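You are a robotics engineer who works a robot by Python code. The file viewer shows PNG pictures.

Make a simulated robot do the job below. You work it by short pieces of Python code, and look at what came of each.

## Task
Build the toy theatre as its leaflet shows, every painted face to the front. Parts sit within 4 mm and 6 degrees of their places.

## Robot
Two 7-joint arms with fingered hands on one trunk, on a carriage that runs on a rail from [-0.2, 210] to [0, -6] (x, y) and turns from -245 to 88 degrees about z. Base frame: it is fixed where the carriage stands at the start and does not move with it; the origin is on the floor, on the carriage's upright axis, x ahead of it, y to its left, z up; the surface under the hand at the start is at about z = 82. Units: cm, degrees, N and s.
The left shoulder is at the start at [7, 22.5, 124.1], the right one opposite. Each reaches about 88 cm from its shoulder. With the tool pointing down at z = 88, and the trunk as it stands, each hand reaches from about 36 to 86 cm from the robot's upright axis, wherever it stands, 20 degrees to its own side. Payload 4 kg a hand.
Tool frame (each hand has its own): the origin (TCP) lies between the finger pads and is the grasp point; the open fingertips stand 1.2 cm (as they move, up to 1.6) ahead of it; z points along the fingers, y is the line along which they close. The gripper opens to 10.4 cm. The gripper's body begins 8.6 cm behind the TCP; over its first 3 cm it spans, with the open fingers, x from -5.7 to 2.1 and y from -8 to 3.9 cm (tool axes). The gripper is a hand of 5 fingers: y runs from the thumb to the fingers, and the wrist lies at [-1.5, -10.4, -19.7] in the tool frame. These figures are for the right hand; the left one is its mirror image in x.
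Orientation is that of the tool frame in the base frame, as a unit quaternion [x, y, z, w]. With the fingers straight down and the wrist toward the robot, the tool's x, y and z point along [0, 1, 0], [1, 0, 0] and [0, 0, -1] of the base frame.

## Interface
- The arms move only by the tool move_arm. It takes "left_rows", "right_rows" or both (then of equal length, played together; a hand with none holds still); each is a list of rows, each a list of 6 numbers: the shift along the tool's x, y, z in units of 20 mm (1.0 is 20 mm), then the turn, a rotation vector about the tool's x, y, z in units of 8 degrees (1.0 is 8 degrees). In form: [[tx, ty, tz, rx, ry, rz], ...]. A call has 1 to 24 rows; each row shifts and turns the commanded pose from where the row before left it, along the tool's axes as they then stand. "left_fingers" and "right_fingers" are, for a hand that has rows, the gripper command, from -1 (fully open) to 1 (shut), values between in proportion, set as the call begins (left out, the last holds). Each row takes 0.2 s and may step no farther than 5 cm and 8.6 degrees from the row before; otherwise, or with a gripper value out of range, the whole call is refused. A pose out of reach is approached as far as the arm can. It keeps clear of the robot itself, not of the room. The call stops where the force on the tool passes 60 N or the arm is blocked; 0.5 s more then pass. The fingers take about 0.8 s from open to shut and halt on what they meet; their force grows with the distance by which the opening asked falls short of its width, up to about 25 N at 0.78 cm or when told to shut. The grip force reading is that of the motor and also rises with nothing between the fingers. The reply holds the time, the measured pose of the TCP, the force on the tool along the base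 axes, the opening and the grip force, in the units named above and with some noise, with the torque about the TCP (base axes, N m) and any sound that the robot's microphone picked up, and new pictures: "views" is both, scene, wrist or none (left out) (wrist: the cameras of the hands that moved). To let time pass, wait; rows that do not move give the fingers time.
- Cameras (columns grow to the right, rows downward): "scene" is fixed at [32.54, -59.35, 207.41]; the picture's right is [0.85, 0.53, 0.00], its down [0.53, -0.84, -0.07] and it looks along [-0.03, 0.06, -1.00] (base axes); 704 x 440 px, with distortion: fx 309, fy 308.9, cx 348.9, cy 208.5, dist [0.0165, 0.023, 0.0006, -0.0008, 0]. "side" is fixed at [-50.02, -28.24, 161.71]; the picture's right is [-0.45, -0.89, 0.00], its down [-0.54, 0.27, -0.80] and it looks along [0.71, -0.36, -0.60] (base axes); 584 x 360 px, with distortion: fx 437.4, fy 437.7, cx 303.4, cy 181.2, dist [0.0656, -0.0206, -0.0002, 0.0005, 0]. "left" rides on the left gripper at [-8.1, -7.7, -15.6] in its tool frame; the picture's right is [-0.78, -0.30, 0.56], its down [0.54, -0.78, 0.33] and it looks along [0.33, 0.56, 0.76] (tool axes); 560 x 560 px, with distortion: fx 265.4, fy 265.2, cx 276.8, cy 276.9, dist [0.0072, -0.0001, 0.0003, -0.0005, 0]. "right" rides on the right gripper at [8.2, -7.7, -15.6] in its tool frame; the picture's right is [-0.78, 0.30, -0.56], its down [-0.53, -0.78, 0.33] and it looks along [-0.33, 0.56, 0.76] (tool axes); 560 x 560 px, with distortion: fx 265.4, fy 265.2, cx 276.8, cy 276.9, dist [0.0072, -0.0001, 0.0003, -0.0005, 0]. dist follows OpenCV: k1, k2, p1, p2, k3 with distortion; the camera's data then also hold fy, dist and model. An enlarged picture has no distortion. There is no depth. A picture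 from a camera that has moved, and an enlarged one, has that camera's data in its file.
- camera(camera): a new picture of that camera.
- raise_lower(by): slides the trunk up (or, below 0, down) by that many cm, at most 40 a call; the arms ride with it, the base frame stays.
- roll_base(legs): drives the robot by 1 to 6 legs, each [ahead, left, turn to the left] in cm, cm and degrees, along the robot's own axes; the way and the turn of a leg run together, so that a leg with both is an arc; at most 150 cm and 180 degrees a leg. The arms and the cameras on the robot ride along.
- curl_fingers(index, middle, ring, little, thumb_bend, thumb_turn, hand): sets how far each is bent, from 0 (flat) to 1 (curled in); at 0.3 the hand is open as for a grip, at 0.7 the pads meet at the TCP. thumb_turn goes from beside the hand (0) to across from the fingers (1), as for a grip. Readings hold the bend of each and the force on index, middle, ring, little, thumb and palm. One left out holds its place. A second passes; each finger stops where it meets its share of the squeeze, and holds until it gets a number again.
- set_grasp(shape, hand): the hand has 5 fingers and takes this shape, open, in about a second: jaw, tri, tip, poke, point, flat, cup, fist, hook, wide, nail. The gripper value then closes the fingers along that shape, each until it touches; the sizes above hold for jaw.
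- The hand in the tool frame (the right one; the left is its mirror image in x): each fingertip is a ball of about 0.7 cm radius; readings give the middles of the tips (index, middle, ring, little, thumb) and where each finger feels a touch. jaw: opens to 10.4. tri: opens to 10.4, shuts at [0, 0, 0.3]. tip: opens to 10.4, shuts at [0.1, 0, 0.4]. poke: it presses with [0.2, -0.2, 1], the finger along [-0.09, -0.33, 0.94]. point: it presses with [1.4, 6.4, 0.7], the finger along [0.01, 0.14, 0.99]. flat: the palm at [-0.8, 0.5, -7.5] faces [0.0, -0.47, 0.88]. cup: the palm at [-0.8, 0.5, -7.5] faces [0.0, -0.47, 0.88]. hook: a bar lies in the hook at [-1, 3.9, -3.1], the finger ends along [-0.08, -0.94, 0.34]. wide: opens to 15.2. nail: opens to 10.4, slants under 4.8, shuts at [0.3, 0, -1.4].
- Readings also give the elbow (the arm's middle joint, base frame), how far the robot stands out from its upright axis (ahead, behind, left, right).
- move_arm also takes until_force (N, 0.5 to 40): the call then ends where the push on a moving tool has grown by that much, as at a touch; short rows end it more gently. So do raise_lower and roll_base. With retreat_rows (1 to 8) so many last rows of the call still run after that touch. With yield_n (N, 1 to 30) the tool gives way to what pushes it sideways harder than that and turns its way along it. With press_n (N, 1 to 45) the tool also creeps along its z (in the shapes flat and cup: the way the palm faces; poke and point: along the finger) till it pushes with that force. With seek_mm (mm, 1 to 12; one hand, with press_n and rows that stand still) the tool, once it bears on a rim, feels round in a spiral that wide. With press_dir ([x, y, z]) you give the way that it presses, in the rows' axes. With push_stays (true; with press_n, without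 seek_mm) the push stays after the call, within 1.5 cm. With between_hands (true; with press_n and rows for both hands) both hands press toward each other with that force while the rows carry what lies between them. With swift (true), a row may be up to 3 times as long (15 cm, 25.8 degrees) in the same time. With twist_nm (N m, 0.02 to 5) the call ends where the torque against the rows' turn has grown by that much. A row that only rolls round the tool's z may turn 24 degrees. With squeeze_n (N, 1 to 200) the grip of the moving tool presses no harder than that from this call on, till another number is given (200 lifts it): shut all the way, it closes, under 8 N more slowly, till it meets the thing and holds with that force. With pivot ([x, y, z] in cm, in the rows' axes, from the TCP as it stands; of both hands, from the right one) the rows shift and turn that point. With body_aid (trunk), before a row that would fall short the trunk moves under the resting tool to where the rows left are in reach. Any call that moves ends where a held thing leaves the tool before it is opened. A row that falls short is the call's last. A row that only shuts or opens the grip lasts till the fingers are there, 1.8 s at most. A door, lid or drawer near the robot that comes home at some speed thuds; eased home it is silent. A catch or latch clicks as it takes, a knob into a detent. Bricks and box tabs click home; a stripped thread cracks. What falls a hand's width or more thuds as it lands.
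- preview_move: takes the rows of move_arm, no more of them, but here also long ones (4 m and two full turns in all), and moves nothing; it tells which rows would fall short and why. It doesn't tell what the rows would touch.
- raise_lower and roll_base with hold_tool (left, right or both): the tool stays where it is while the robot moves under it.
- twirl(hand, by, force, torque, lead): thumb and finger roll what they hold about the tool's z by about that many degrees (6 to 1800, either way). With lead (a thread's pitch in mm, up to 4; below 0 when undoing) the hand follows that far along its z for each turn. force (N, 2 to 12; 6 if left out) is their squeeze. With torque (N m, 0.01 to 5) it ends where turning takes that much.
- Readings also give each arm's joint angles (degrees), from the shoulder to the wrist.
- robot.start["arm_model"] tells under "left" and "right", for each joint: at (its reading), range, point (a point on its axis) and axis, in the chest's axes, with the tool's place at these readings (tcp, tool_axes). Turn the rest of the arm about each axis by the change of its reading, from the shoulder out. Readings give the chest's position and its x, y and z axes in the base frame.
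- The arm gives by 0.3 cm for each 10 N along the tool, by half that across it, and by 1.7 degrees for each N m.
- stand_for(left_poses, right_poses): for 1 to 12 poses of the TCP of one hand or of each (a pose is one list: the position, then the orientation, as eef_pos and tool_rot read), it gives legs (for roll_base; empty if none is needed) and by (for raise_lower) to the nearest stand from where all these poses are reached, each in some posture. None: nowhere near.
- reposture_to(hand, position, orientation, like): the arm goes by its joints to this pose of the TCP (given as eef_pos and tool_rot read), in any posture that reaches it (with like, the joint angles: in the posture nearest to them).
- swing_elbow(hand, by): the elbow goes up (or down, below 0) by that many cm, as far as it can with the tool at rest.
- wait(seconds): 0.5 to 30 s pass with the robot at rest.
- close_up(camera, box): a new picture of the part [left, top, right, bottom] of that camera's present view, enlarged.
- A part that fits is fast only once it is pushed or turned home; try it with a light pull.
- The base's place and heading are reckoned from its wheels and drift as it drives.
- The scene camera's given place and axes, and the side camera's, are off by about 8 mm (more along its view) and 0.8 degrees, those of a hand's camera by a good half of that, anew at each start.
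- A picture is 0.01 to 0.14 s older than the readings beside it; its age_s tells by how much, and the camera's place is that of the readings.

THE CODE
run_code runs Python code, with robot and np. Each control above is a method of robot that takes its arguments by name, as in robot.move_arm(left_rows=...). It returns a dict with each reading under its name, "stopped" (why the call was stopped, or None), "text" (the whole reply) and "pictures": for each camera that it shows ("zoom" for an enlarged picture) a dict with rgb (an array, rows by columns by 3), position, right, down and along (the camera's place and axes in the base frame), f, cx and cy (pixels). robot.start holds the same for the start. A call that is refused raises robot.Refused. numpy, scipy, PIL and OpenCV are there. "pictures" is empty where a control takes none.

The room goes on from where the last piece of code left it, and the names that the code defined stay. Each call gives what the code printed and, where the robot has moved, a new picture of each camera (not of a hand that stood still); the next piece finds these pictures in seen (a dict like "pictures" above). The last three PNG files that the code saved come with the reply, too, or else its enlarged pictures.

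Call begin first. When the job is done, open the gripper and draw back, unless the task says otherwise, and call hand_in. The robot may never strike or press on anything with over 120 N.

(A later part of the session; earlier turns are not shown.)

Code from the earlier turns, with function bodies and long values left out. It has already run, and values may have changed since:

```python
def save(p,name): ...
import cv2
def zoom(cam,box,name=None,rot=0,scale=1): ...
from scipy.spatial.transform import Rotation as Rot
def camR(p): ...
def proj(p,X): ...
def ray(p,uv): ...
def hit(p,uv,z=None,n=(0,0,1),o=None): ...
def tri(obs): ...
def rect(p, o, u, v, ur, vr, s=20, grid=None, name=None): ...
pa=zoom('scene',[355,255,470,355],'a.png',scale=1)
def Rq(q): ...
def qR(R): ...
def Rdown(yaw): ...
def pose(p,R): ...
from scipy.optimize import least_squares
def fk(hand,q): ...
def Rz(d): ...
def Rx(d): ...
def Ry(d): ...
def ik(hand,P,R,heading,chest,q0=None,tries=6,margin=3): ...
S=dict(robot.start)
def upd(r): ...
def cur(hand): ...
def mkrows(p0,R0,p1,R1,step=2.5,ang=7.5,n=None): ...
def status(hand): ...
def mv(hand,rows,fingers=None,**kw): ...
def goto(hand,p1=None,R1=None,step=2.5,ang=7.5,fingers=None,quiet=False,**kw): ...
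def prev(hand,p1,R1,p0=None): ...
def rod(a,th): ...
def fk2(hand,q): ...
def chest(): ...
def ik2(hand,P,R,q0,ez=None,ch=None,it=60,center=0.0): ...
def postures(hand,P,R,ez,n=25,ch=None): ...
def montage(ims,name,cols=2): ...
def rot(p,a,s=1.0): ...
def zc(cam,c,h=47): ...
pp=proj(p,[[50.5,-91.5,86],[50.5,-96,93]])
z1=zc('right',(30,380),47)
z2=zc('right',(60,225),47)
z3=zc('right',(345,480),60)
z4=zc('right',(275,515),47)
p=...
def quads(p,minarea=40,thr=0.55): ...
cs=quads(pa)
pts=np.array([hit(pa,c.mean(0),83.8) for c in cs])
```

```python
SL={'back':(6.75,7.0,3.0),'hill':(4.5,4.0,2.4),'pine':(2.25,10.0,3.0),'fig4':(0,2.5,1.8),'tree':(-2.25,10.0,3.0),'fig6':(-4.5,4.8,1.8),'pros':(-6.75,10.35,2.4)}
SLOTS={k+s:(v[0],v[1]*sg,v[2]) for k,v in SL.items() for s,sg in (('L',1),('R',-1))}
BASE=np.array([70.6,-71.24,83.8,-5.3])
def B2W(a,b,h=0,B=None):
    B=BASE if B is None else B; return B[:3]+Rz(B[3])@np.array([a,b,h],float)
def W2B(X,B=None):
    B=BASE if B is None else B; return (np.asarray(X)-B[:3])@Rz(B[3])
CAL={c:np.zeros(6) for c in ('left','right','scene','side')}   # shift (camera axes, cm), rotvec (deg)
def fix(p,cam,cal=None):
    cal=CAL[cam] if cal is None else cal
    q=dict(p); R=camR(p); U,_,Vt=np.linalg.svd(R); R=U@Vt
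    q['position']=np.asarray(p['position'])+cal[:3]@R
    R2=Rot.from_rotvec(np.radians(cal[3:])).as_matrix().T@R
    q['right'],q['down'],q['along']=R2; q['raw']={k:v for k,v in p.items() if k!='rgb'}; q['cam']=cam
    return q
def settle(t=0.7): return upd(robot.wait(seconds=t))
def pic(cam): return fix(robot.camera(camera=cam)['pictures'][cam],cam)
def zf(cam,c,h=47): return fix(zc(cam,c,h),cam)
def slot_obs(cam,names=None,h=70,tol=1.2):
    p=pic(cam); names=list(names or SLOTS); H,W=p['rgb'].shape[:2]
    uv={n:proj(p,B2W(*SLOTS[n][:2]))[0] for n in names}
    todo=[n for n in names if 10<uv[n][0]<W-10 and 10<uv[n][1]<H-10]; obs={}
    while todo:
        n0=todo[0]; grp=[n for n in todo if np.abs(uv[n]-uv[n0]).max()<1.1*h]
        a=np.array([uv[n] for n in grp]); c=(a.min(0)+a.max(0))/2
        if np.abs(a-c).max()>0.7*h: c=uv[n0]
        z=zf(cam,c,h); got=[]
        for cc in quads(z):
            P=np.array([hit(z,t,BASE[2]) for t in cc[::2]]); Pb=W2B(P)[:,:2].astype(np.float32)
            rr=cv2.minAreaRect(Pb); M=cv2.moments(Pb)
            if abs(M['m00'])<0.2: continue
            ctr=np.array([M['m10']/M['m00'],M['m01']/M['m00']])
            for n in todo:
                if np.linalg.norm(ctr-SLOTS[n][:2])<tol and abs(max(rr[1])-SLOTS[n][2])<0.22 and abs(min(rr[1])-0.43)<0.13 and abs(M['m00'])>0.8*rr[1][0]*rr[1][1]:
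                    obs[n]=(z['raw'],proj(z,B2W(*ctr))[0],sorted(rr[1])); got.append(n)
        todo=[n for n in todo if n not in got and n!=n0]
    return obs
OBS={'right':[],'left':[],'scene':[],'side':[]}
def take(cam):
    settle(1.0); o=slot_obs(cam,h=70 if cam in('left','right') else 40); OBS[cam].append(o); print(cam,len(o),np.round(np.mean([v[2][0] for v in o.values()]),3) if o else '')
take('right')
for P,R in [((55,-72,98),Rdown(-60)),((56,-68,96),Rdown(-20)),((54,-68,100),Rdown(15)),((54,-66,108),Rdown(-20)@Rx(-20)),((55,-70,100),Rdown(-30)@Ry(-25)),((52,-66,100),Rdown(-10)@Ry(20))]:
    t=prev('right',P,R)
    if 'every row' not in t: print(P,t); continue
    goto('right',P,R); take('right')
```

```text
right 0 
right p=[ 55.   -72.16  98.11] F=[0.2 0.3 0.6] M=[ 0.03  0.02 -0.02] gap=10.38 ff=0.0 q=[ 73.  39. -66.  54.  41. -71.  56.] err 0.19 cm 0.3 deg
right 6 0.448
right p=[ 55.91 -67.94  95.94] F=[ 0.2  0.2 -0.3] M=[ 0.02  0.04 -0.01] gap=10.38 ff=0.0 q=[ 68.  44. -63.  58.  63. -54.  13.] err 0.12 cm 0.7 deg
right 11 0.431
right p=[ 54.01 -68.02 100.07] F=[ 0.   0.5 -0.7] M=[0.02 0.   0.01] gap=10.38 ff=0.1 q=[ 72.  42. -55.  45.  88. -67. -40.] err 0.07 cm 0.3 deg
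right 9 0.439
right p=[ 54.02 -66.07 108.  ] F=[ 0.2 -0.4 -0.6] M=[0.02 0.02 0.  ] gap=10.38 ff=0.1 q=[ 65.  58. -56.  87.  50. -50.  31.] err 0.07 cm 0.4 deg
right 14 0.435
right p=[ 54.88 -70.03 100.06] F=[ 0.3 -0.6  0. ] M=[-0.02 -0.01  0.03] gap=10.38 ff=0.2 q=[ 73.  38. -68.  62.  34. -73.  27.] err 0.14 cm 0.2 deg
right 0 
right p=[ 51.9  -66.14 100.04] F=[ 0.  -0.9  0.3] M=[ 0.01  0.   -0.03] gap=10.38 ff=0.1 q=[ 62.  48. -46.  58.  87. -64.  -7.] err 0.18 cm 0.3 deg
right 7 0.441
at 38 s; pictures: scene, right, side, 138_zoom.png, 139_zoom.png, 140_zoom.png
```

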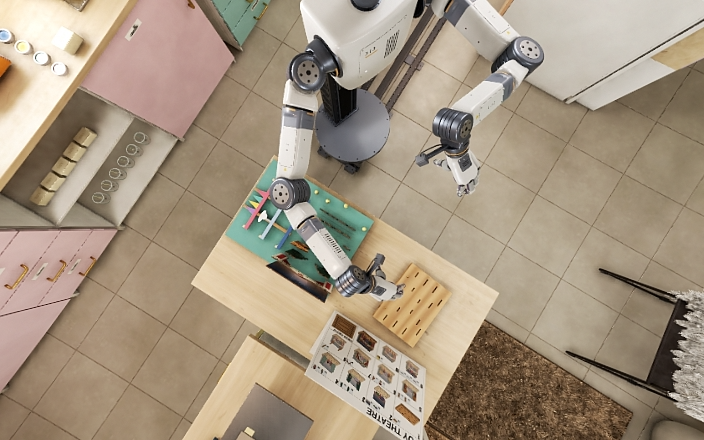

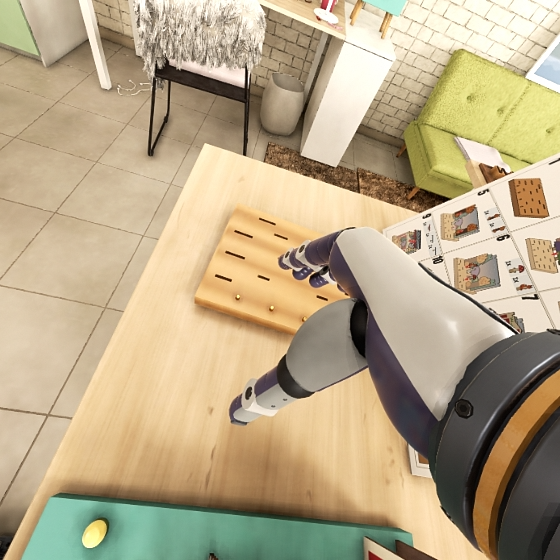

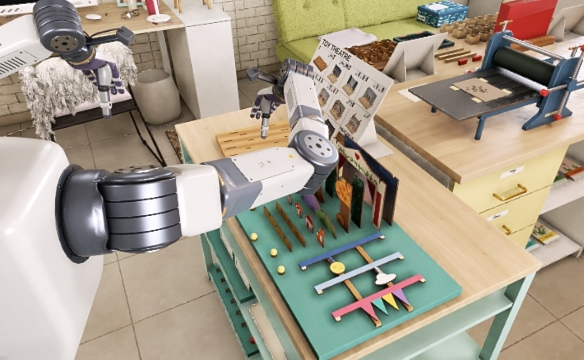

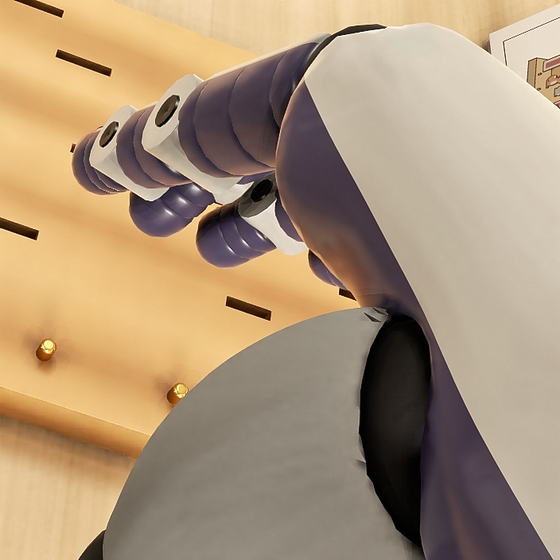

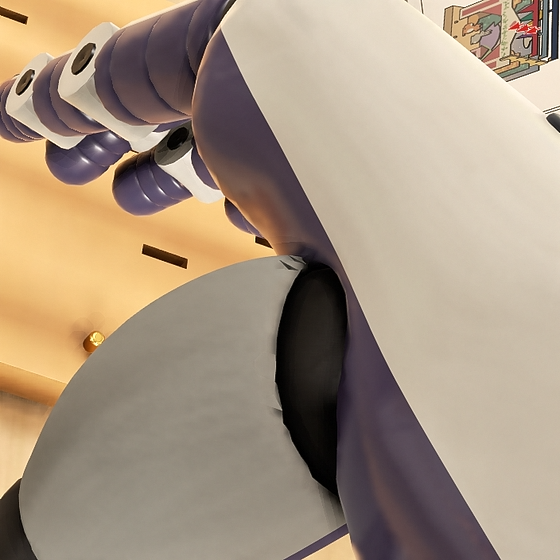

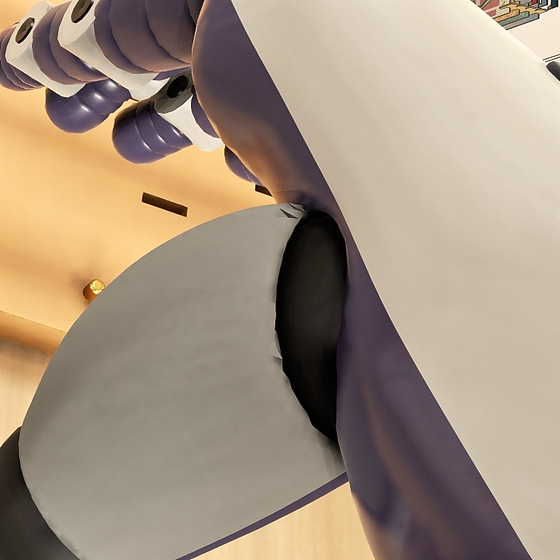

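```python
def bundle(cams,free_model=False,verbose=True):
    global BASE
    keys=list(SL)
    def unpack(x):
        B=x[:4]; cal={c:x[4+6*i:10+6*i] for i,c in enumerate(cams)}; m=x[4+6*len(cams):]
        sl=dict(SLOTS)
        if free_model:
            for j,k in enumerate(keys):
                for s,sg in (('L',1),('R',-1)): sl[k+s]=(SL[k][0]*(1+m[7]),(SL[k][1]+m[j])*sg,SL[k][2])
        return B,cal,sl
    def f(x):
        B,cal,sl=unpack(x); res=[]
        for c in cams:
            for o in OBS[c]:
                for n,(raw,uv,_) in o.items():
                    q=fix(raw,c,cal[c]); X=B2W(*sl[n][:2],B=B); d=np.linalg.norm(X-q['position'])
                    res+=list((proj(q,X)[0]-uv)/q['f']*d*10)
        pri=np.concatenate([np.r_[cal[c][:3]/0.6,cal[c][3:]/0.6]*0.1 for c in cams])
        return np.r_[res,pri]
    x0=np.r_[BASE,np.concatenate([CAL[c] for c in cams]),np.zeros(8 if free_model else 0)]
    r=least_squares(f,x0,loss='soft_l1',f_scale=0.3); B,cal,sl=unpack(r.x); e=r.fun[:-6*len(cams)]
    cov=np.linalg.inv(r.jac.T@r.jac)*max(0.1,e.std())**2; sd=np.sqrt(np.diag(cov))
    if verbose:
        print('base',B,'rms mm %.3f max %.2f'%(e.std(),np.abs(e).max()),'sd',sd[:4])
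        for i,c in enumerate(cams): print(c,cal[c],'sd',sd[4+6*i:10+6*i])
        if free_model: print('model',np.round(r.x[-8:],3))
    BASE=B.copy()
    for c in cams: CAL[c]=cal[c].copy()
    return r
r=bundle(['right'])
for P,R in [((55,-70,100),Rdown(-30)@Ry(-25)),((52,-72,100),Rdown(-95)),((58,-68,92),Rdown(-40)@Rx(-15)),((58,-64,92),Rdown(0)@Rx(15)),((56,-70,96),Rdown(20)@Ry(-20))]:
    t=prev('right',P,R)
    if 'every row' not in t: print(P,t); continue
    goto('right',P,R); take('right')
r=bundle(['right'],free_model=True)
```

```text
base [ 69.73 -71.98  84.18  -5.37] rms mm 0.366 max 1.10 sd [0.03 0.03 0.05 0.09]
right [ 0.25 -0.18 -0.61 -0.27  0.05 -0.35] sd [0.05 0.05 0.04 0.09 0.08 0.06]
right p=[ 55.06 -70.06 100.15] F=[-0.2  0.2 -0.3] M=[-0.03  0.02 -0.03] gap=10.38 ff=0.0 q=[ 75.  38. -70.  61.  36. -73.  27.] err 0.17 cm 0.6 deg
right 14 0.439
right p=[ 52.16 -71.9  100.02] F=[0.1 0.1 0.1] M=[0.   0.03 0.02] gap=10.38 ff=0.1 q=[ 74.  32. -59.  49.  28. -94.  83.] err 0.19 cm 0.5 deg
right 6 0.45
right p=[ 57.78 -68.07  91.98] F=[-0.2  0.3  0. ] M=[ 0.01  0.   -0.01] gap=10.38 ff=0.0 q=[ 61.  42. -66.  66.  27. -49.  59.] err 0.23 cm 0.2 deg
right 14 0.439
right p=[ 58.06 -63.9   92.02] F=[ 0.1 -0.7  0.8] M=[-0.04  0.    0.06] gap=10.38 ff=0.1 q=[ 77.  20. -64.  16.  76. -64. -28.] err 0.12 cm 0.4 deg
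right 5 0.441
right p=[ 56.18 -69.96  95.96] F=[ 0.9 -0.4 -0.4] M=[ 0.02 -0.03 -0.01] gap=10.38 ff=0.0 q=[ 69.  44. -63.  54.  80. -50. -45.] err 0.19 cm 0.4 deg
right 14 0.424
base [ 69.44 -71.95  84.69  -5.27] rms mm 0.571 max 2.58 sd [0.06 0.04 0.08 0.11]
right [ 0.26  0.11 -0.75  0.13  0.29 -0.35] sd [0.09 0.06 0.06 0.1  0.12 0.08]
model [-0.07 -0.04 -0.1  -0.04 -0.1  -0.05 -0.11 -0.01]
at 53 s; pictures: scene, right, side, 176_zoom.png, 181_zoom.png, 182_zoom.png
```

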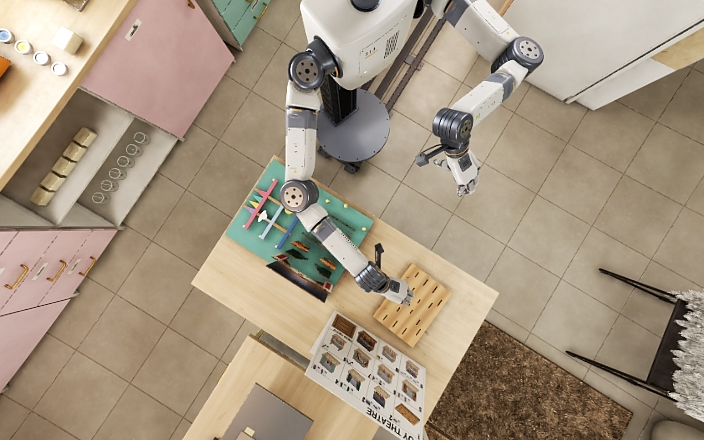

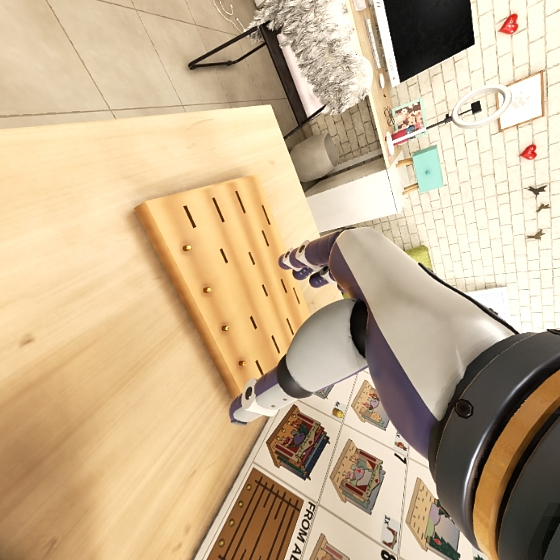

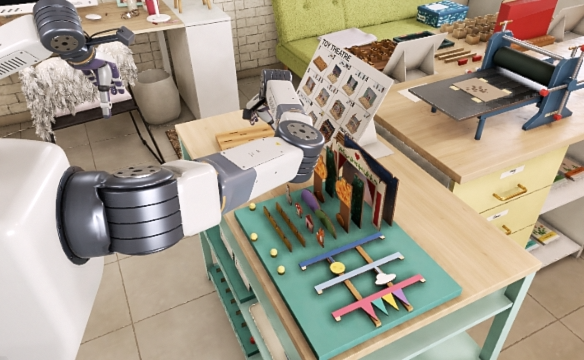

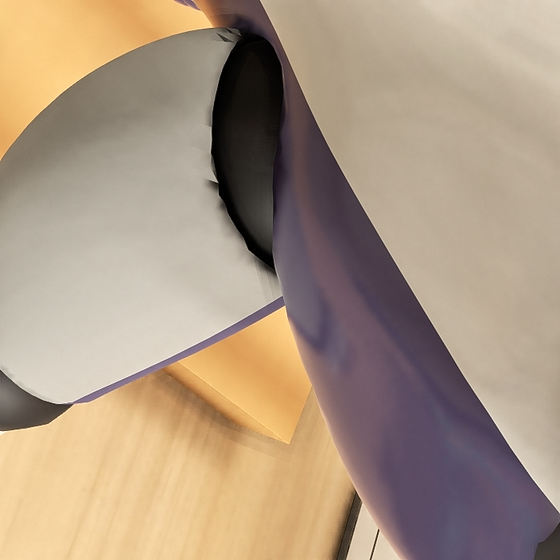

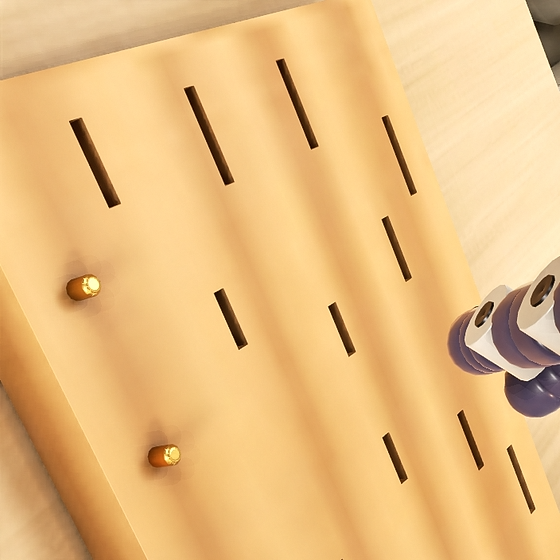

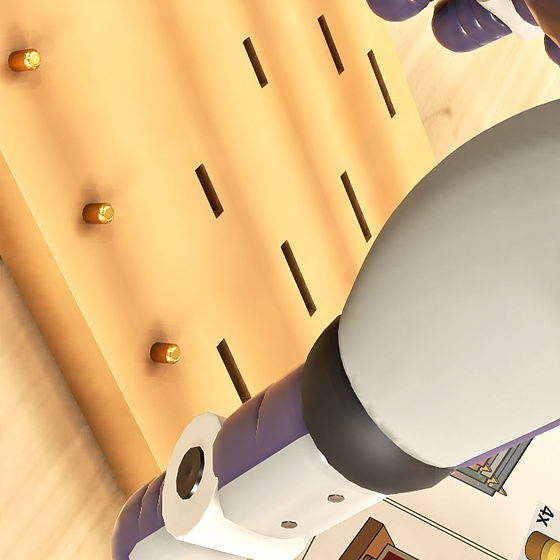

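```python
def viewres(o,cam,cal,B,sl=SLOTS,k=(0,0,0)):
    res=[]
    for n,(raw,uv,_) in o.items():
        q=fix(raw,cam,cal); X=B2W(*sl[n][:2],B=B); c=camR(q)@(X-q['position'])
        xy=c[:2]/c[2]; ob=np.array([(uv[0]-q['cx'])/q['f'],(uv[1]-q['cy'])/q['f']])
        res+=list((xy*(1+k[0])+np.array(k[1:])-ob)*np.linalg.norm(c)*10)
    return np.array(res)
views=[o for o in OBS['right'] if len(o)>=5]
for o in views:
    e0=viewres(o,'right',CAL['right'],BASE)
    r=least_squares(lambda x:viewres(o,'right',x,BASE),CAL['right'])
    print(len(o),'rms0 %.2f'%e0.std(),'rms %.3f'%r.fun.std(),r.x)
keys=list(SL)
def f(x):
    sl={k+s:(SL[k][0],(SL[k][1]+x[3+j])*sg,0) for j,k in enumerate(keys) for s,sg in (('L',1),('R',-1))}
    return np.concatenate([viewres(o,'right',x[10+6*i:16+6*i],BASE,sl,x[:3]) for i,o in enumerate(views)])
r=least_squares(f,np.r_[np.zeros(10),np.tile(CAL['right'],len(views))])
np.set_printoptions(precision=4); print(r.x[:10],r.fun.std()); np.set_printoptions(precision=2); print(r.x[10:].reshape(-1,6))
```

```text
6 rms0 0.91 rms 0.331 [ 0.85  0.08 -0.85 -0.02 -0.34 -0.22]
11 rms0 0.87 rms 0.269 [ 0.39  0.01 -1.19 -0.04  0.3  -0.48]
9 rms0 0.76 rms 0.290 [ 0.22 -0.02 -1.23 -0.07  0.24 -0.31]
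14 rms0 0.52 rms 0.263 [ 0.31 -0.03 -1.04 -0.    0.34 -0.37]
7 rms0 0.68 rms 0.013 [ 0.16  0.01 -1.05  0.01  0.22 -0.37]
14 rms0 0.76 rms 0.284 [ 0.31  0.19 -1.04  0.1   0.32 -0.3 ]
6 rms0 0.68 rms 0.269 [ 0.86 -0.19 -0.66 -0.39 -0.59 -0.34]
14 rms0 0.73 rms 0.214 [ 0.3   0.09 -1.06 -0.05  0.32 -0.36]
5 rms0 0.59 rms 0.014 [ 0.03  0.12 -1.12  0.07  0.45 -0.31]
14 rms0 0.89 rms 0.221 [ 0.3   0.03 -1.2   0.02  0.35 -0.27]
[-0.0119 -0.0072 -0.0017 -0.0667 -0.0437 -0.1188 -0.0311 -0.1462 -0.0758 -0.1907] 0.22116151786803726
[[ 0.98  0.7   0.17  0.95 -1.42  0.56]
 [ 0.45  0.5  -0.24  0.89 -0.29 -0.19]
 [-0.06  0.6  -0.21  0.84  0.26 -0.23]
 [ 0.32  0.9  -0.03  1.   -0.14  0.26]
 [ 0.33  0.65  0.04  1.   -0.35 -0.31]
 [ 0.38  0.52 -0.17  0.74 -0.45  0.08]
 [ 1.36 -0.23  0.53 -0.65 -2.48 -0.08]
 [ 0.46  0.32 -0.31  0.44 -0.5  -0.05]
 [ 0.3   0.61 -0.47  1.02 -0.28 -0.41]
 [-0.02  0.38 -0.32  0.64  0.39 -0.07]]
at 53 s; pictures: none, as the robot has not moved
```

```python
names=list(SLOTS)
def f(x):
    sl={n:(SLOTS[n][0]+x[2*j],SLOTS[n][1]+x[2*j+1],0) for j,n in enumerate(names)}
    return np.r_[np.concatenate([viewres(o,'right',x[28+6*i:34+6*i],BASE,sl) for i,o in enumerate(views)]),0.05*x[:28]]
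r=least_squares(f,np.r_[np.zeros(28),np.tile(CAL['right'],len(views))])
np.set_printoptions(precision=3)
print(r.fun[:-28].std())
for j,n in enumerate(names): print(n,np.array(SLOTS[n][:2])+r.x[2*j:2*j+2])
np.set_printoptions(precision=2); print(r.x[28:].reshape(-1,6))
```

```text
0.03637430030668746
backL [6.003 6.21 ]
backR [ 6.03  -6.269]
hillL [4.006 3.54 ]
hillR [ 4.018 -3.589]
pineL [1.993 8.885]
pineR [ 2.012 -8.921]
fig4L [-0.003  2.307]
fig4R [ 0.004 -2.15 ]
treeL [-2.013  8.894]
treeR [-2.    -8.913]
fig6L [-4.01   4.273]
fig6R [-4.006 -4.278]
prosL [-6.023  9.212]
prosR [-6.011 -9.202]
[[-1.23 -0.3   2.31  0.2   0.25 -0.3 ]
 [-0.2  -0.35  2.87  0.11  0.71 -0.38]
 [ 0.12  0.13  3.47 -0.18  0.63 -0.37]
 [-1.39  0.81  3.93  0.1   0.69 -0.38]
 [ 0.37 -0.2   3.69  0.01  0.53 -0.41]
 [-1.17 -0.81  2.55  0.18  0.61 -0.12]
 [-1.91  0.2   1.93  0.12 -0.18 -0.08]
 [-0.56 -0.1   2.42  0.11  0.53 -0.26]
 [ 0.77  0.    2.51  0.02  0.65 -0.29]
 [-0.1  -0.14  2.9  -0.21  0.59 -0.31]]
at 53 s; pictures: none, as the robot has not moved
```

```python
SLOTS['fig4L']=(0,2.61,1.8); SLOTS['fig4R']=(0,-2.39,1.8); SLOTS['prosL']=(-6.75,10.33,2.4); SLOTS['prosR']=(-6.75,-10.33,2.4)
np.set_printoptions(precision=3)
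for o in views:
    r=least_squares(lambda x:viewres(o,'right',x,BASE),CAL['right']); print(len(o),'rms %.3f'%r.fun.std(),r.x)
for mode in (0,1,2):
    def f(x):
        s=1+x[10]*(mode>=1); sl={n:(v[0]*s,v[1]*s,0) for n,v in SLOTS.items()}
        return np.r_[np.concatenate([viewres(o,'right',x[4:10],x[:4],sl,x[11:14]*(mode>=2)) for o in views]),1e-3*x[10:]]
    r=least_squares(f,np.r_[BASE,CAL['right'],0,0,0,0]); print(mode,r.x,r.fun.std())
    if mode==0:
        x0=r.x
        for o in views:
            rb=least_squares(lambda b:viewres(o,'right',x0[4:10],b),x0[:4]); print('   ',rb.x-x0[:4],rb.fun.std())
np.set_printoptions(precision=2)
```

```text
6 rms 0.085 [ 0.349  0.11  -0.941  0.1    0.445 -0.415]
11 rms 0.050 [ 0.27   0.077 -1.094  0.096  0.432 -0.408]
9 rms 0.050 [ 0.097  0.036 -1.117  0.037  0.393 -0.321]
14 rms 0.077 [ 0.219 -0.007 -1.015  0.02   0.424 -0.37 ]
7 rms 0.041 [ 0.219  0.047 -1.03   0.061  0.148 -0.375]
14 rms 0.065 [ 0.241  0.189 -1.007  0.119  0.386 -0.27 ]
6 rms 0.102 [ 0.493  0.138 -0.833  0.109  0.055 -0.177]
14 rms 0.100 [ 0.246  0.101 -1.028 -0.016  0.372 -0.341]
5 rms 0.041 [ 0.1    0.121 -1.15   0.05   0.332 -0.376]
14 rms 0.090 [ 0.238 -0.033 -1.172 -0.053  0.432 -0.282]
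0 [ 69.584 -72.014  84.535  -5.367   0.148   0.05   -0.855   0.072   0.431  -0.268   0.      0.      0.      0.   ] 0.511190923126329
    [ 0.029  0.102  0.004 -0.029] 0.08684683957245791
    [-0.027  0.045 -0.079 -0.037] 0.056255485444903386
    [ 0.057 -0.024  0.011  0.056] 0.05411208865903374
    [-0.019  0.031  0.023  0.043] 0.0889720897811931
    [-0.055 -0.095  0.071 -0.075] 0.062409067414827935
    [-0.014 -0.013  0.025  0.074] 0.0688313484417903
    [-0.04   0.014  0.008  0.048] 0.12576399391295934
    [ 0.022 -0.01   0.086  0.094] 0.11219180753527504
    [ 0.034 -0.065 -0.003  0.006] 0.04415052225456678
    [ 0.045 -0.007 -0.107  0.145] 0.0988765353188368
1 [ 69.433 -71.957  84.693  -5.274   0.269   0.088  -0.715   0.092   0.263  -0.364  -0.01    0.      0.      0.   ] 0.4776933833163347
2 [ 69.437 -71.964  84.668  -5.265   0.241   0.081  -0.613   0.313   0.219  -0.347  -0.009  -0.002  -0.001  -0.004] 0.4701346093044743
at 53 s; pictures: none, as the robot has not moved
```

```python
BASE=x0[:4].copy(); CAL['right']=x0[4:10].copy()
goto('right',[50,-66,100],Rdown(-5))
TC={}
acc={'left':[],'right':[]}
settle(1.0)
for i in range(12):
    settle(0.5)
    for h in acc:
        p=robot.camera(camera=h)['pictures'][h]; P,R=cur(h)
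        acc[h].append((R.T@(p['position']-P),R.T@camR(p).T))
np.set_printoptions(precision=3)
for h in acc:
    t=np.mean([a[0] for a in acc[h]],0); Rm=Rot.from_matrix(np.array([a[1] for a in acc[h]])).mean().as_matrix(); TC[h]=(t,Rm); print(h,t,np.std([a[0] for a in acc[h]],0)); print(Rm.T)
np.set_printoptions(precision=2)
def toolof(p,hand):
    raw=p.get('raw',p); Rc=camR(raw).T; U,_,Vt=np.linalg.svd(Rc); R=U@Vt@TC[hand][1].T
    return np.asarray(raw['position'])-R@TC[hand][0],R
def lookpose(hand,C,T,roll=0,uv=(300,240)):
    # tool pose that puts the camera at C and target T at pixel uv; roll about the line of sight, 0 = tool z most downward
    d=np.asarray(T,float)-C; d/=np.linalg.norm(d)
    v=np.array([(uv[0]-276.8)/265.4,(uv[1]-276.9)/265.4,1]); v=TC[hand][1]@(v/np.linalg.norm(v))
    R,_=Rot.align_vectors([d,[0,0,-1]],[v,[0,0,1]],weights=[np.inf,1]); R=Rot.from_rotvec(d*np.radians(roll)).as_matrix()@R.as_matrix()
    return np.asarray(C,float)-R@TC[hand][0],R
upd(robot.set_grasp(shape='fist',hand='left'))
for roll in (0,-30,30,-60,60):
    P,R=lookpose('left',[48,-32,112],[52,-66,100],roll); q,e,el=ik2('left',P,R,S['left_joint angles']); print(roll,P,R[:,2],np.round(q),round(e,2),el)
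```

```text
right p=[ 49.84 -66.1  100.03] F=[-0.7 -0.2 -0.7] M=[0.01 0.02 0.  ] gap=10.38 ff=0.1 q=[ 67.  56. -61.  74.  76. -59.  -0.] err 0.19 cm 0.3 deg
left [ -8.106  -7.757 -15.511] [0. 0. 0.]
[[-0.775 -0.297  0.558]
 [ 0.535 -0.778  0.33 ]
 [ 0.336  0.554  0.762]]
right [  8.189  -7.696 -15.608] [0.003 0.    0.   ]
[[-0.777  0.295 -0.556]
 [-0.533 -0.778  0.333]
 [-0.334  0.555  0.762]]
0 [ 55.35 -47.42 103.37] [ 0.06 -0.49 -0.87] [ 74.   1. -74.  53. 109. -36. -55.] 0.0 [ 44.66   0.34 115.08]
-30 [ 53.14 -46.89 101.12] [-0.26 -0.56 -0.79] [ 65.   2. -67.  55. 110. -35. -36.] 0.0 [ 43.43   1.59 110.49]
30 [ 56.13 -48.37 106.31] [ 0.39 -0.48 -0.79] [ 84.   1. -86.  57. 106. -32. -68.] 0.0 [ 45.5   -0.19 120.28]
-60 [ 50.08 -46.92 100.19] [-0.49 -0.67 -0.56] [ 57.   4. -64.  61. 108. -28. -10.] 0.0 [ 41.85   3.38 106.4 ]
60 [ 55.26 -49.49 109.18] [ 0.63 -0.53 -0.56] [  98.   -1. -105.   65.  104.  -20.  -74.] 0.0 [ 45.1   -1.04 127.92]
at 63 s; pictures: scene, right, left, side
```

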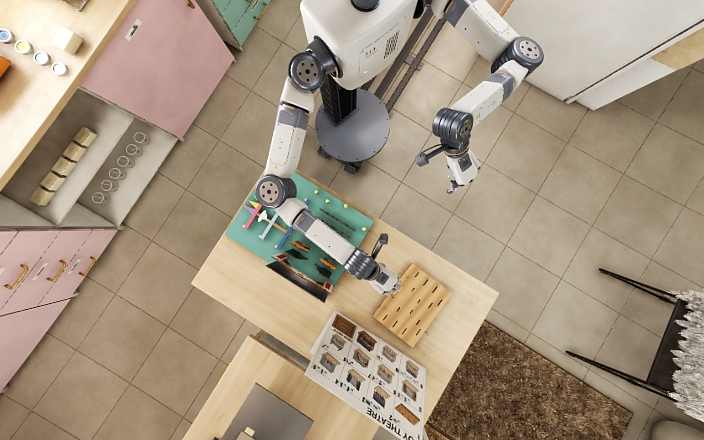

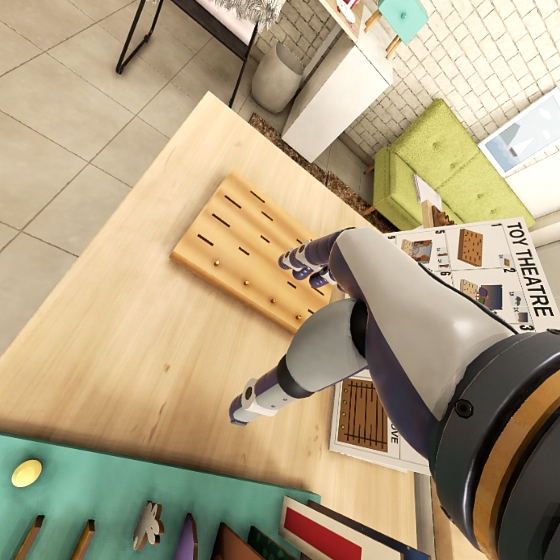

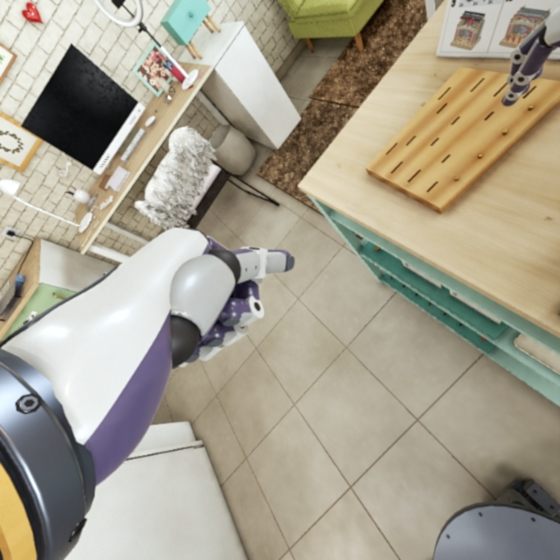

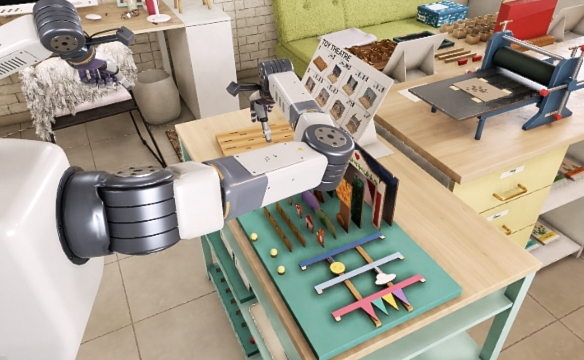

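```python
P,R=lookpose('left',[53,-31,105],[50,-66,103],-30,uv=(370,280)); print(P,R[:,2],prev('left',P,R))
goto('left',P,R)
def Z6(hand,n=5): return [[0]*6]*n
ims=[]
for sh in ('tip','tri','jaw','nail'):
    upd(robot.set_grasp(shape=sh,hand='right'))
    for g in (0.5,1.0):
        mv('right',[[0]*6]*5,fingers=g,squeeze_n=200)
        print(sh,g,S['right_finger_gap'],S['right_bend'],S['right_fingertips'])
        p=pic('left'); Pt,Rt=cur('right'); c=proj(p,Pt+Rt@[0,-2,-6])[0]; z=zf('left',c,95)
        ims.append(rect(z,Pt,Rt[:,1],Rt[:,2],(-12,8),(-16,3),s=25,grid=2))
montage(ims[:4],'a.png'); montage(ims[4:],'b.png')
```

```text
[ 58.13 -49.19 101.96] [-0.29 -0.86 -0.42] left hand would fall short: row 12 (row 12: the arm is stretched; short by 0.4 cm and 1.0 degrees; the last pose is in reach with the trunk moved by -5.0 cm; with body_aid the robot looks for a place from which the rows are in reach)
left fingertips at the last pose, as now bent (base frame): [[59.1, -44.2, 104.0], [60.4, -44.3, 103.0], [61.8, -43.9, 102.4], [63.0, -43.7, 102.1], [56.8, -48.4, 106.4]]
left p=[ 58.09 -48.86 102.03] F=[-0.6 -1.1 -0.2] M=[ 0.01  0.02 -0.03] gap=9.61 ff=0.1 q=[  73.  -12. -118.   16.   50.   54.   76.] err 0.34 cm 1.7 deg
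tip 0.5 2.73 [0.6, 0.93, 0.95, 0.96, 0.59, 1.0] [[-0.04, 1.98, 0.4], [-0.97, -0.49, -4.72], [-2.49, -0.7, -5.61], [-3.55, -0.83, -6.08], [-0.01, -2.1, 0.29]]
tip 1.0 0.0 [0.7, 1.0, 1.0, 1.0, 0.72, 1.0] [[0.17, 0.27, 0.37], [-0.95, -0.38, -5.66], [-2.53, -0.63, -6.44], [-3.65, -0.56, -6.91], [-0.31, -0.34, 0.21]]
tri 0.5 2.45 [0.6, 0.6, 0.95, 0.96, 0.61, 1.0] [[0.84, 2.0, 0.45], [-0.9, 1.97, 0.26], [-2.5, -0.81, -5.46], [-3.58, -0.81, -6.18], [0.04, -2.17, 0.3]]
tri 1.0 0.0 [0.71, 0.72, 1.0, 1.0, 0.73, 1.0] [[1.03, 0.24, 0.31], [-0.89, 0.18, 0.28], [-2.35, -0.58, -6.44], [-3.59, -0.72, -6.86], [0.1, -0.11, 0.14]]
jaw 0.5 2.53 [0.6, 0.6, 0.6, 0.6, 0.61, 1.0] [[0.61, 2.0, 0.41], [-1.11, 2.05, 0.45], [-2.64, 2.08, 0.0], [-4.27, 2.26, -1.22], [-0.11, -2.01, 0.29]]
jaw 1.0 0.0 [0.71, 0.71, 0.71, 0.71, 0.73, 1.0] [[0.75, 0.22, 0.37], [-1.17, 0.25, 0.3], [-2.71, 0.4, 0.14], [-4.22, 0.54, -1.13], [-0.2, 0.26, 0.07]]
nail 0.5 2.64 [0.71, 0.93, 0.95, 0.96, 0.5, 1.0] [[0.21, 1.91, -1.39], [-0.92, -0.43, -4.72], [-2.47, -0.7, -5.48], [-3.73, -0.83, -6.09], [0.23, -2.14, -1.55]]
nail 1.0 0.03 [0.77, 0.98, 1.0, 1.0, 0.51, 1.0] [[0.36, 0.26, -1.45], [-0.97, -0.36, -5.46], [-2.47, -0.68, -6.18], [-3.65, -0.8, -6.81], [0.27, -0.83, -1.5]]
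at 92 s; pictures: scene, right, left, side, a.png, b.png
```

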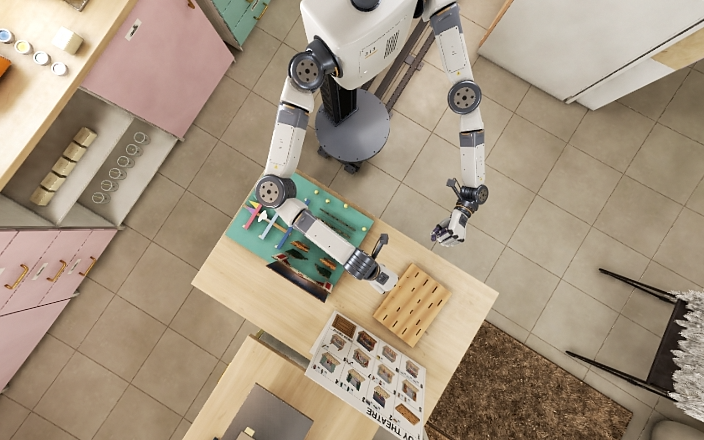

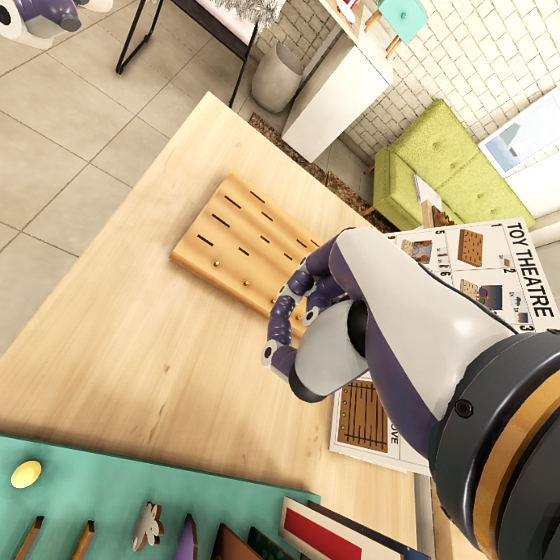

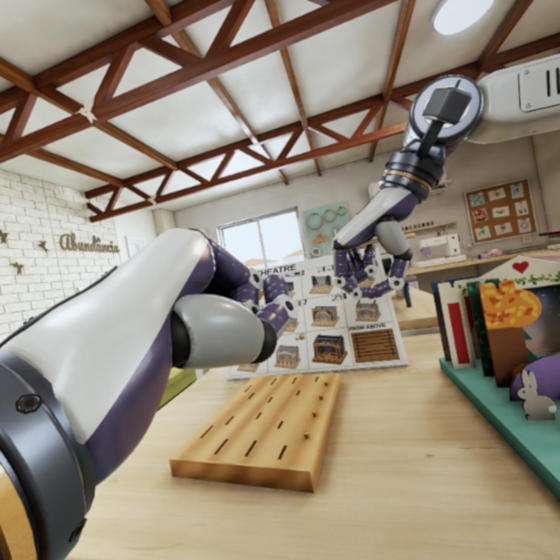

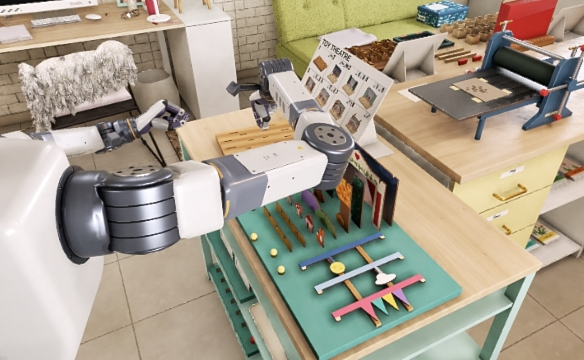

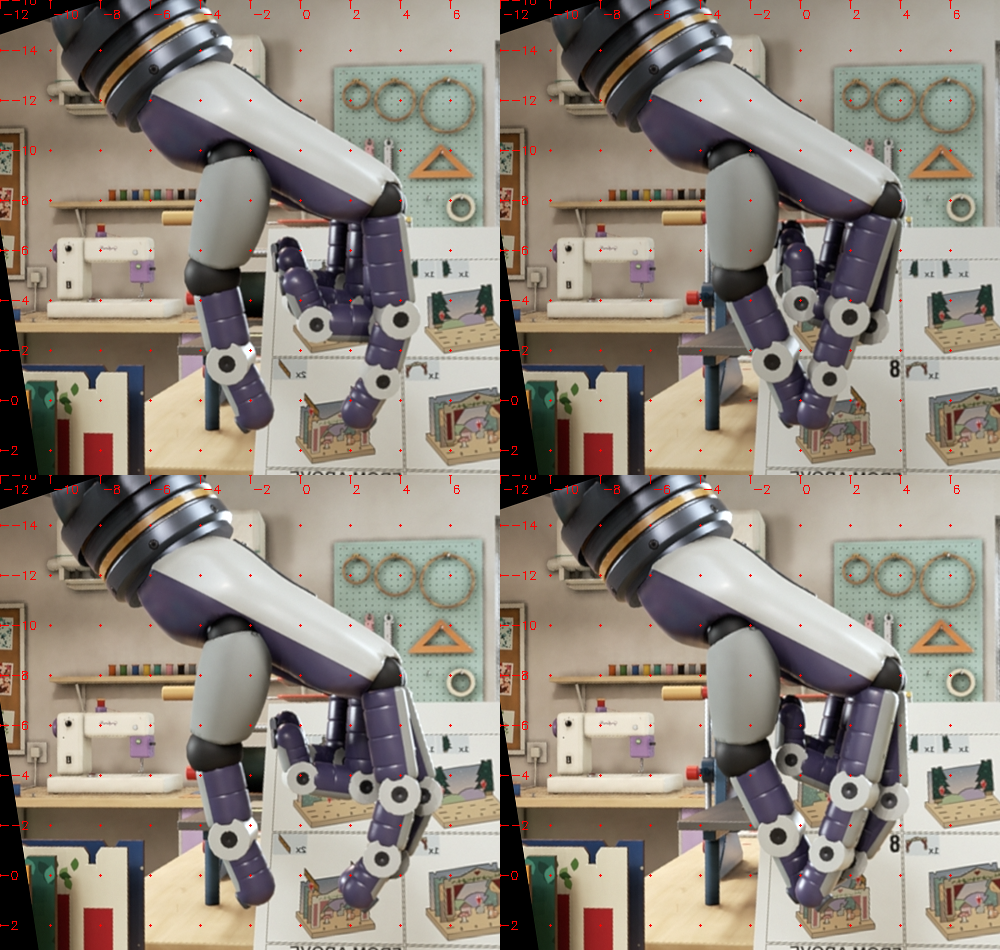

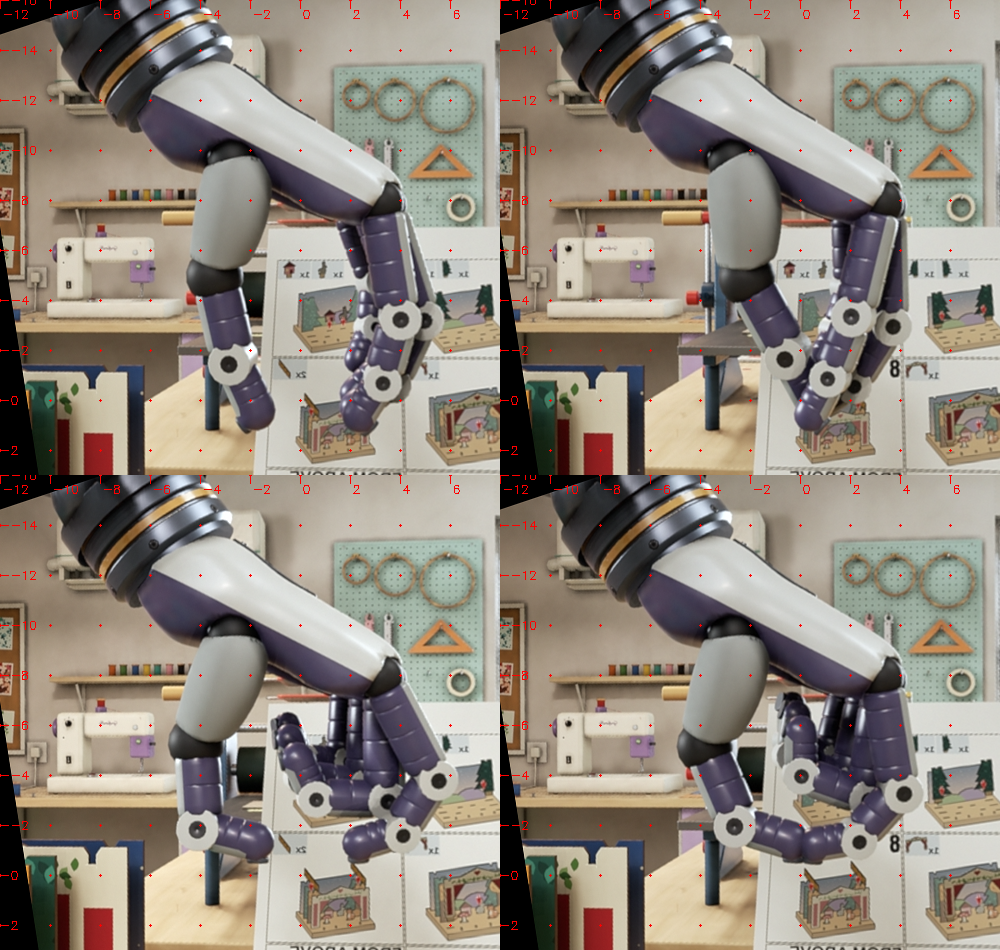

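```python
def lgo(C,T,roll=0,uv=(340,230),hand='left'):
    P,R=lookpose(hand,C,T,roll,uv); t=prev(hand,P,R)
    if 'every row' not in t: print(C,roll,t.split('\n')[0]); return False
    goto(hand,P,R); return True
upd(robot.set_grasp(shape='jaw',hand='right'))
goto('right',[40,-68,112],Rdown(-5))
bc=B2W(0,0)
for C,roll,uv in [([51,-31,112],-20,(370,250)),([50,-32,122],0,(340,200)),([46,-33,125],30,(400,300)),([52,-30,118],-50,(330,130)),([44,-35,115],10,(420,200)),([50,-31,128],-20,(330,330))]:
    if lgo(C,bc,roll,uv): take('left')
```

```text
right p=[ 39.86 -67.86 111.97] F=[-0.1 -0.2  0.9] M=[-0.02  0.01 -0.01] gap=10.34 ff=0.1 q=[ 73.  72. -55.  89.  84. -72.  -0.] err 0.20 cm 0.2 deg
left p=[ 63.01 -39.74 100.06] F=[-1.  -0.9  0.6] M=[ 0.01 -0.02  0.02] gap=9.61 ff=0.1 q=[ 75.  16. -87.  71.  46. -22.  52.] err 0.20 cm 0.2 deg
left 14 0.369
left p=[ 61.6  -37.33 107.76] F=[-1.1 -0.2 -0.2] M=[ 0.01  0.01 -0.01] gap=9.61 ff=0.0 q=[ 95.  12. -96.  68.  83. -43.  18.] err 0.08 cm 0.4 deg
left 12 0.384
left p=[ 59.08 -45.15 118.25] F=[ 0.4 -0.2 -0.1] M=[-0.02 -0.02 -0.01] gap=9.61 ff=0.1 q=[ 99.   7. -92.  69.  78. -30.  -4.] err 0.19 cm 0.3 deg
left 14 0.38
left p=[ 53.39 -34.25  99.33] F=[-0.3  0.2 -0.3] M=[-0.03  0.    0.01] gap=9.61 ff=0.0 q=[ 82.  21. -91.  81.  85. -44.  63.] err 0.35 cm 0.2 deg
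left 14 0.386
left p=[ 59.15 -37.59 103.82] F=[-0.5  0.4 -0.1] M=[-0.03 -0.02  0.  ] gap=9.61 ff=0.1 q=[  93.   12. -104.   87.   32.  -52.   82.] err 0.16 cm 0.2 deg
left 14 0.373
left p=[ 58.72 -44.08 117.13] F=[ 0.2 -0.5  0.1] M=[-0.02  0.02  0.01] gap=9.61 ff=0.1 q=[ 95.   6. -85.  55. 114. -41. -28.] err 0.07 cm 0.4 deg
left 13 0.378
at 115 s; pictures: scene, right, left, side, 288_zoom.png, 293_zoom.png, 294_zoom.png
```

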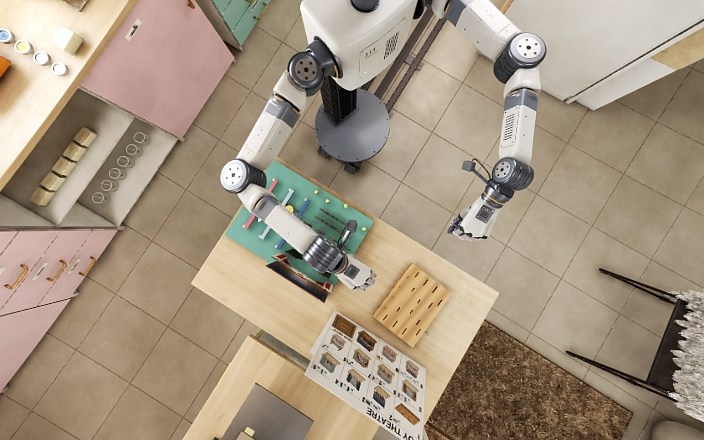

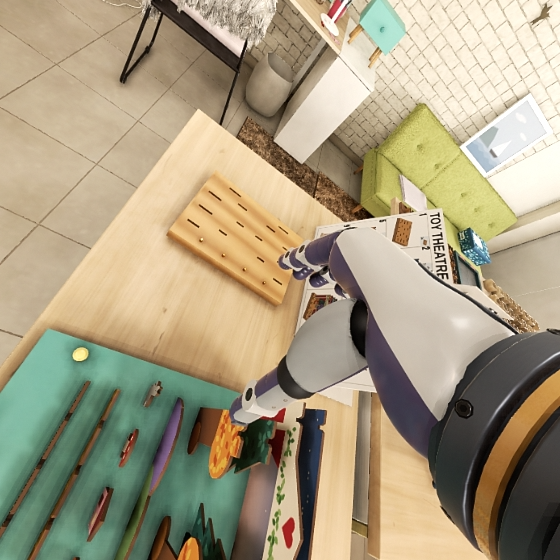

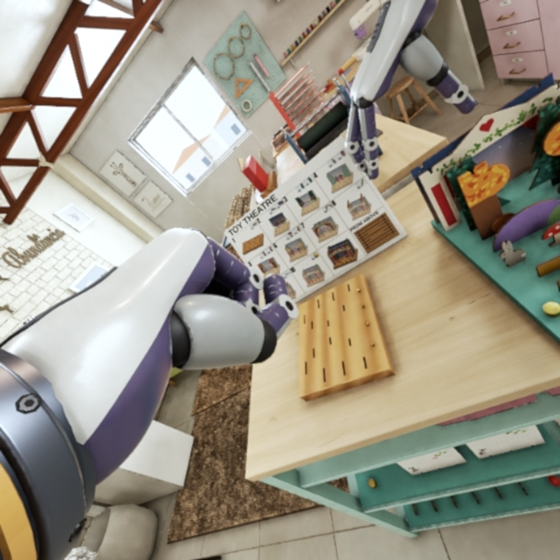

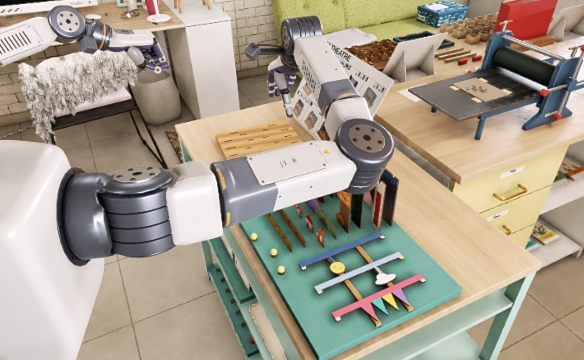

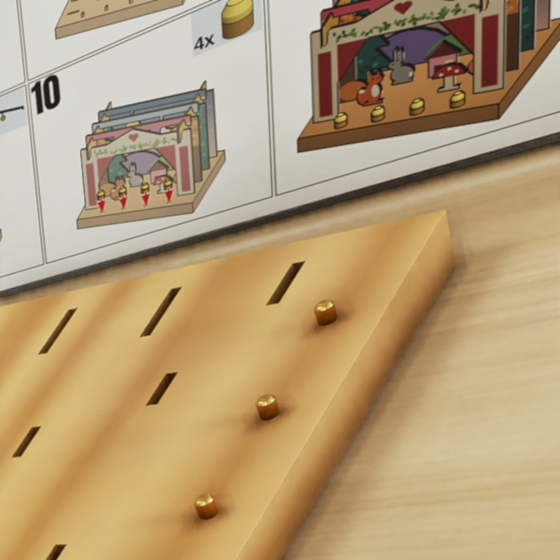

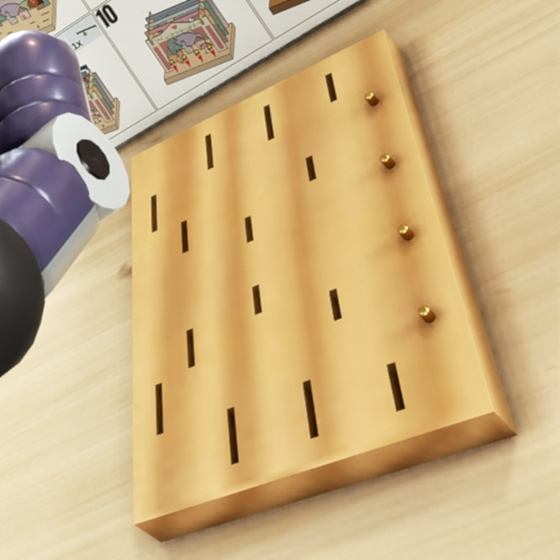

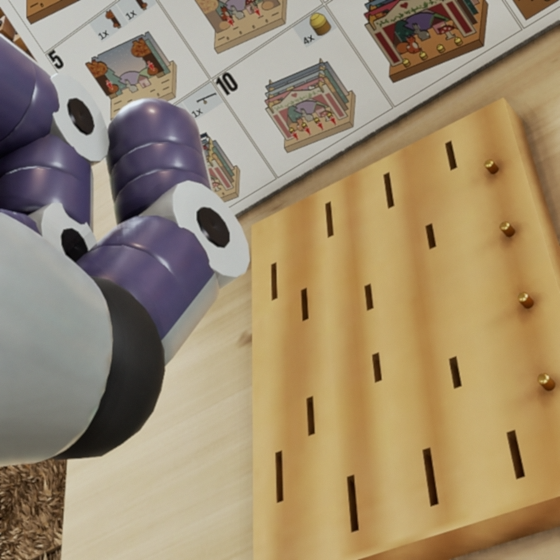

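```python
CAL['scene']=np.zeros(6)
o=slot_obs('scene',h=40,tol=1.6); print(len(o))
OBS['scene']=[o]
r=bundle(['right','left','scene'])
for cam in ('left',):
  for o in OBS[cam]:
    rb=least_squares(lambda b:viewres(o,cam,CAL[cam],b),BASE); print('   ',rb.x-BASE,rb.fun.std())
BASE0=BASE.copy()
goto('right',[40,-55,118],Rdown(-20))
lgo([32,-33,110],[25,-72,90],-20,(380,250))
settle()
```

```text
14
base [ 69.55 -72.06  84.5   -5.49] rms mm 0.511 max 2.64 sd [0.02 0.02 0.03 0.06]
right [ 0.05  0.   -0.84 -0.08  0.59 -0.22] sd [0.05 0.05 0.03 0.07 0.07 0.06]
left [ 0.18 -0.06 -0.18 -0.06  0.04 -0.32] sd [0.09 0.08 0.04 0.07 0.09 0.05]
scene [-0.26 -0.23 -0.64 -0.07 -0.36  0.34] sd [1.19 1.18 0.55 0.55 0.52 0.19]
    [-0.    0.07  0.01  0.04] 0.10624161779816946
    [-0.    0.08  0.03  0.04] 0.11124611504880087
    [-0.04 -0.02 -0.01  0.  ] 0.17697529841175955
    [-0.05  0.05  0.04 -0.09] 0.09177756284351879
    [-0.02 -0.06  0.07  0.04] 0.10779680275593218
    [0.02 0.08 0.13 0.03] 0.1459472099300774
right p=[ 39.98 -55.02 118.13] F=[-1.   0.1  0.1] M=[0.   0.01 0.  ] gap=10.34 ff=0.0 q=[ 83.  65. -55. 110.  72. -90.  39.] err 0.13 cm 0.5 deg
left p=[ 37.13 -47.9   98.86] F=[0.  0.5 0.2] M=[0.01 0.01 0.01] gap=9.61 ff=0.1 q=[  96.   -3. -126.   84.  121.   16.    3.] err 0.16 cm 0.5 deg
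at 121 s; pictures: scene, right, left, side, 297_zoom.png
```

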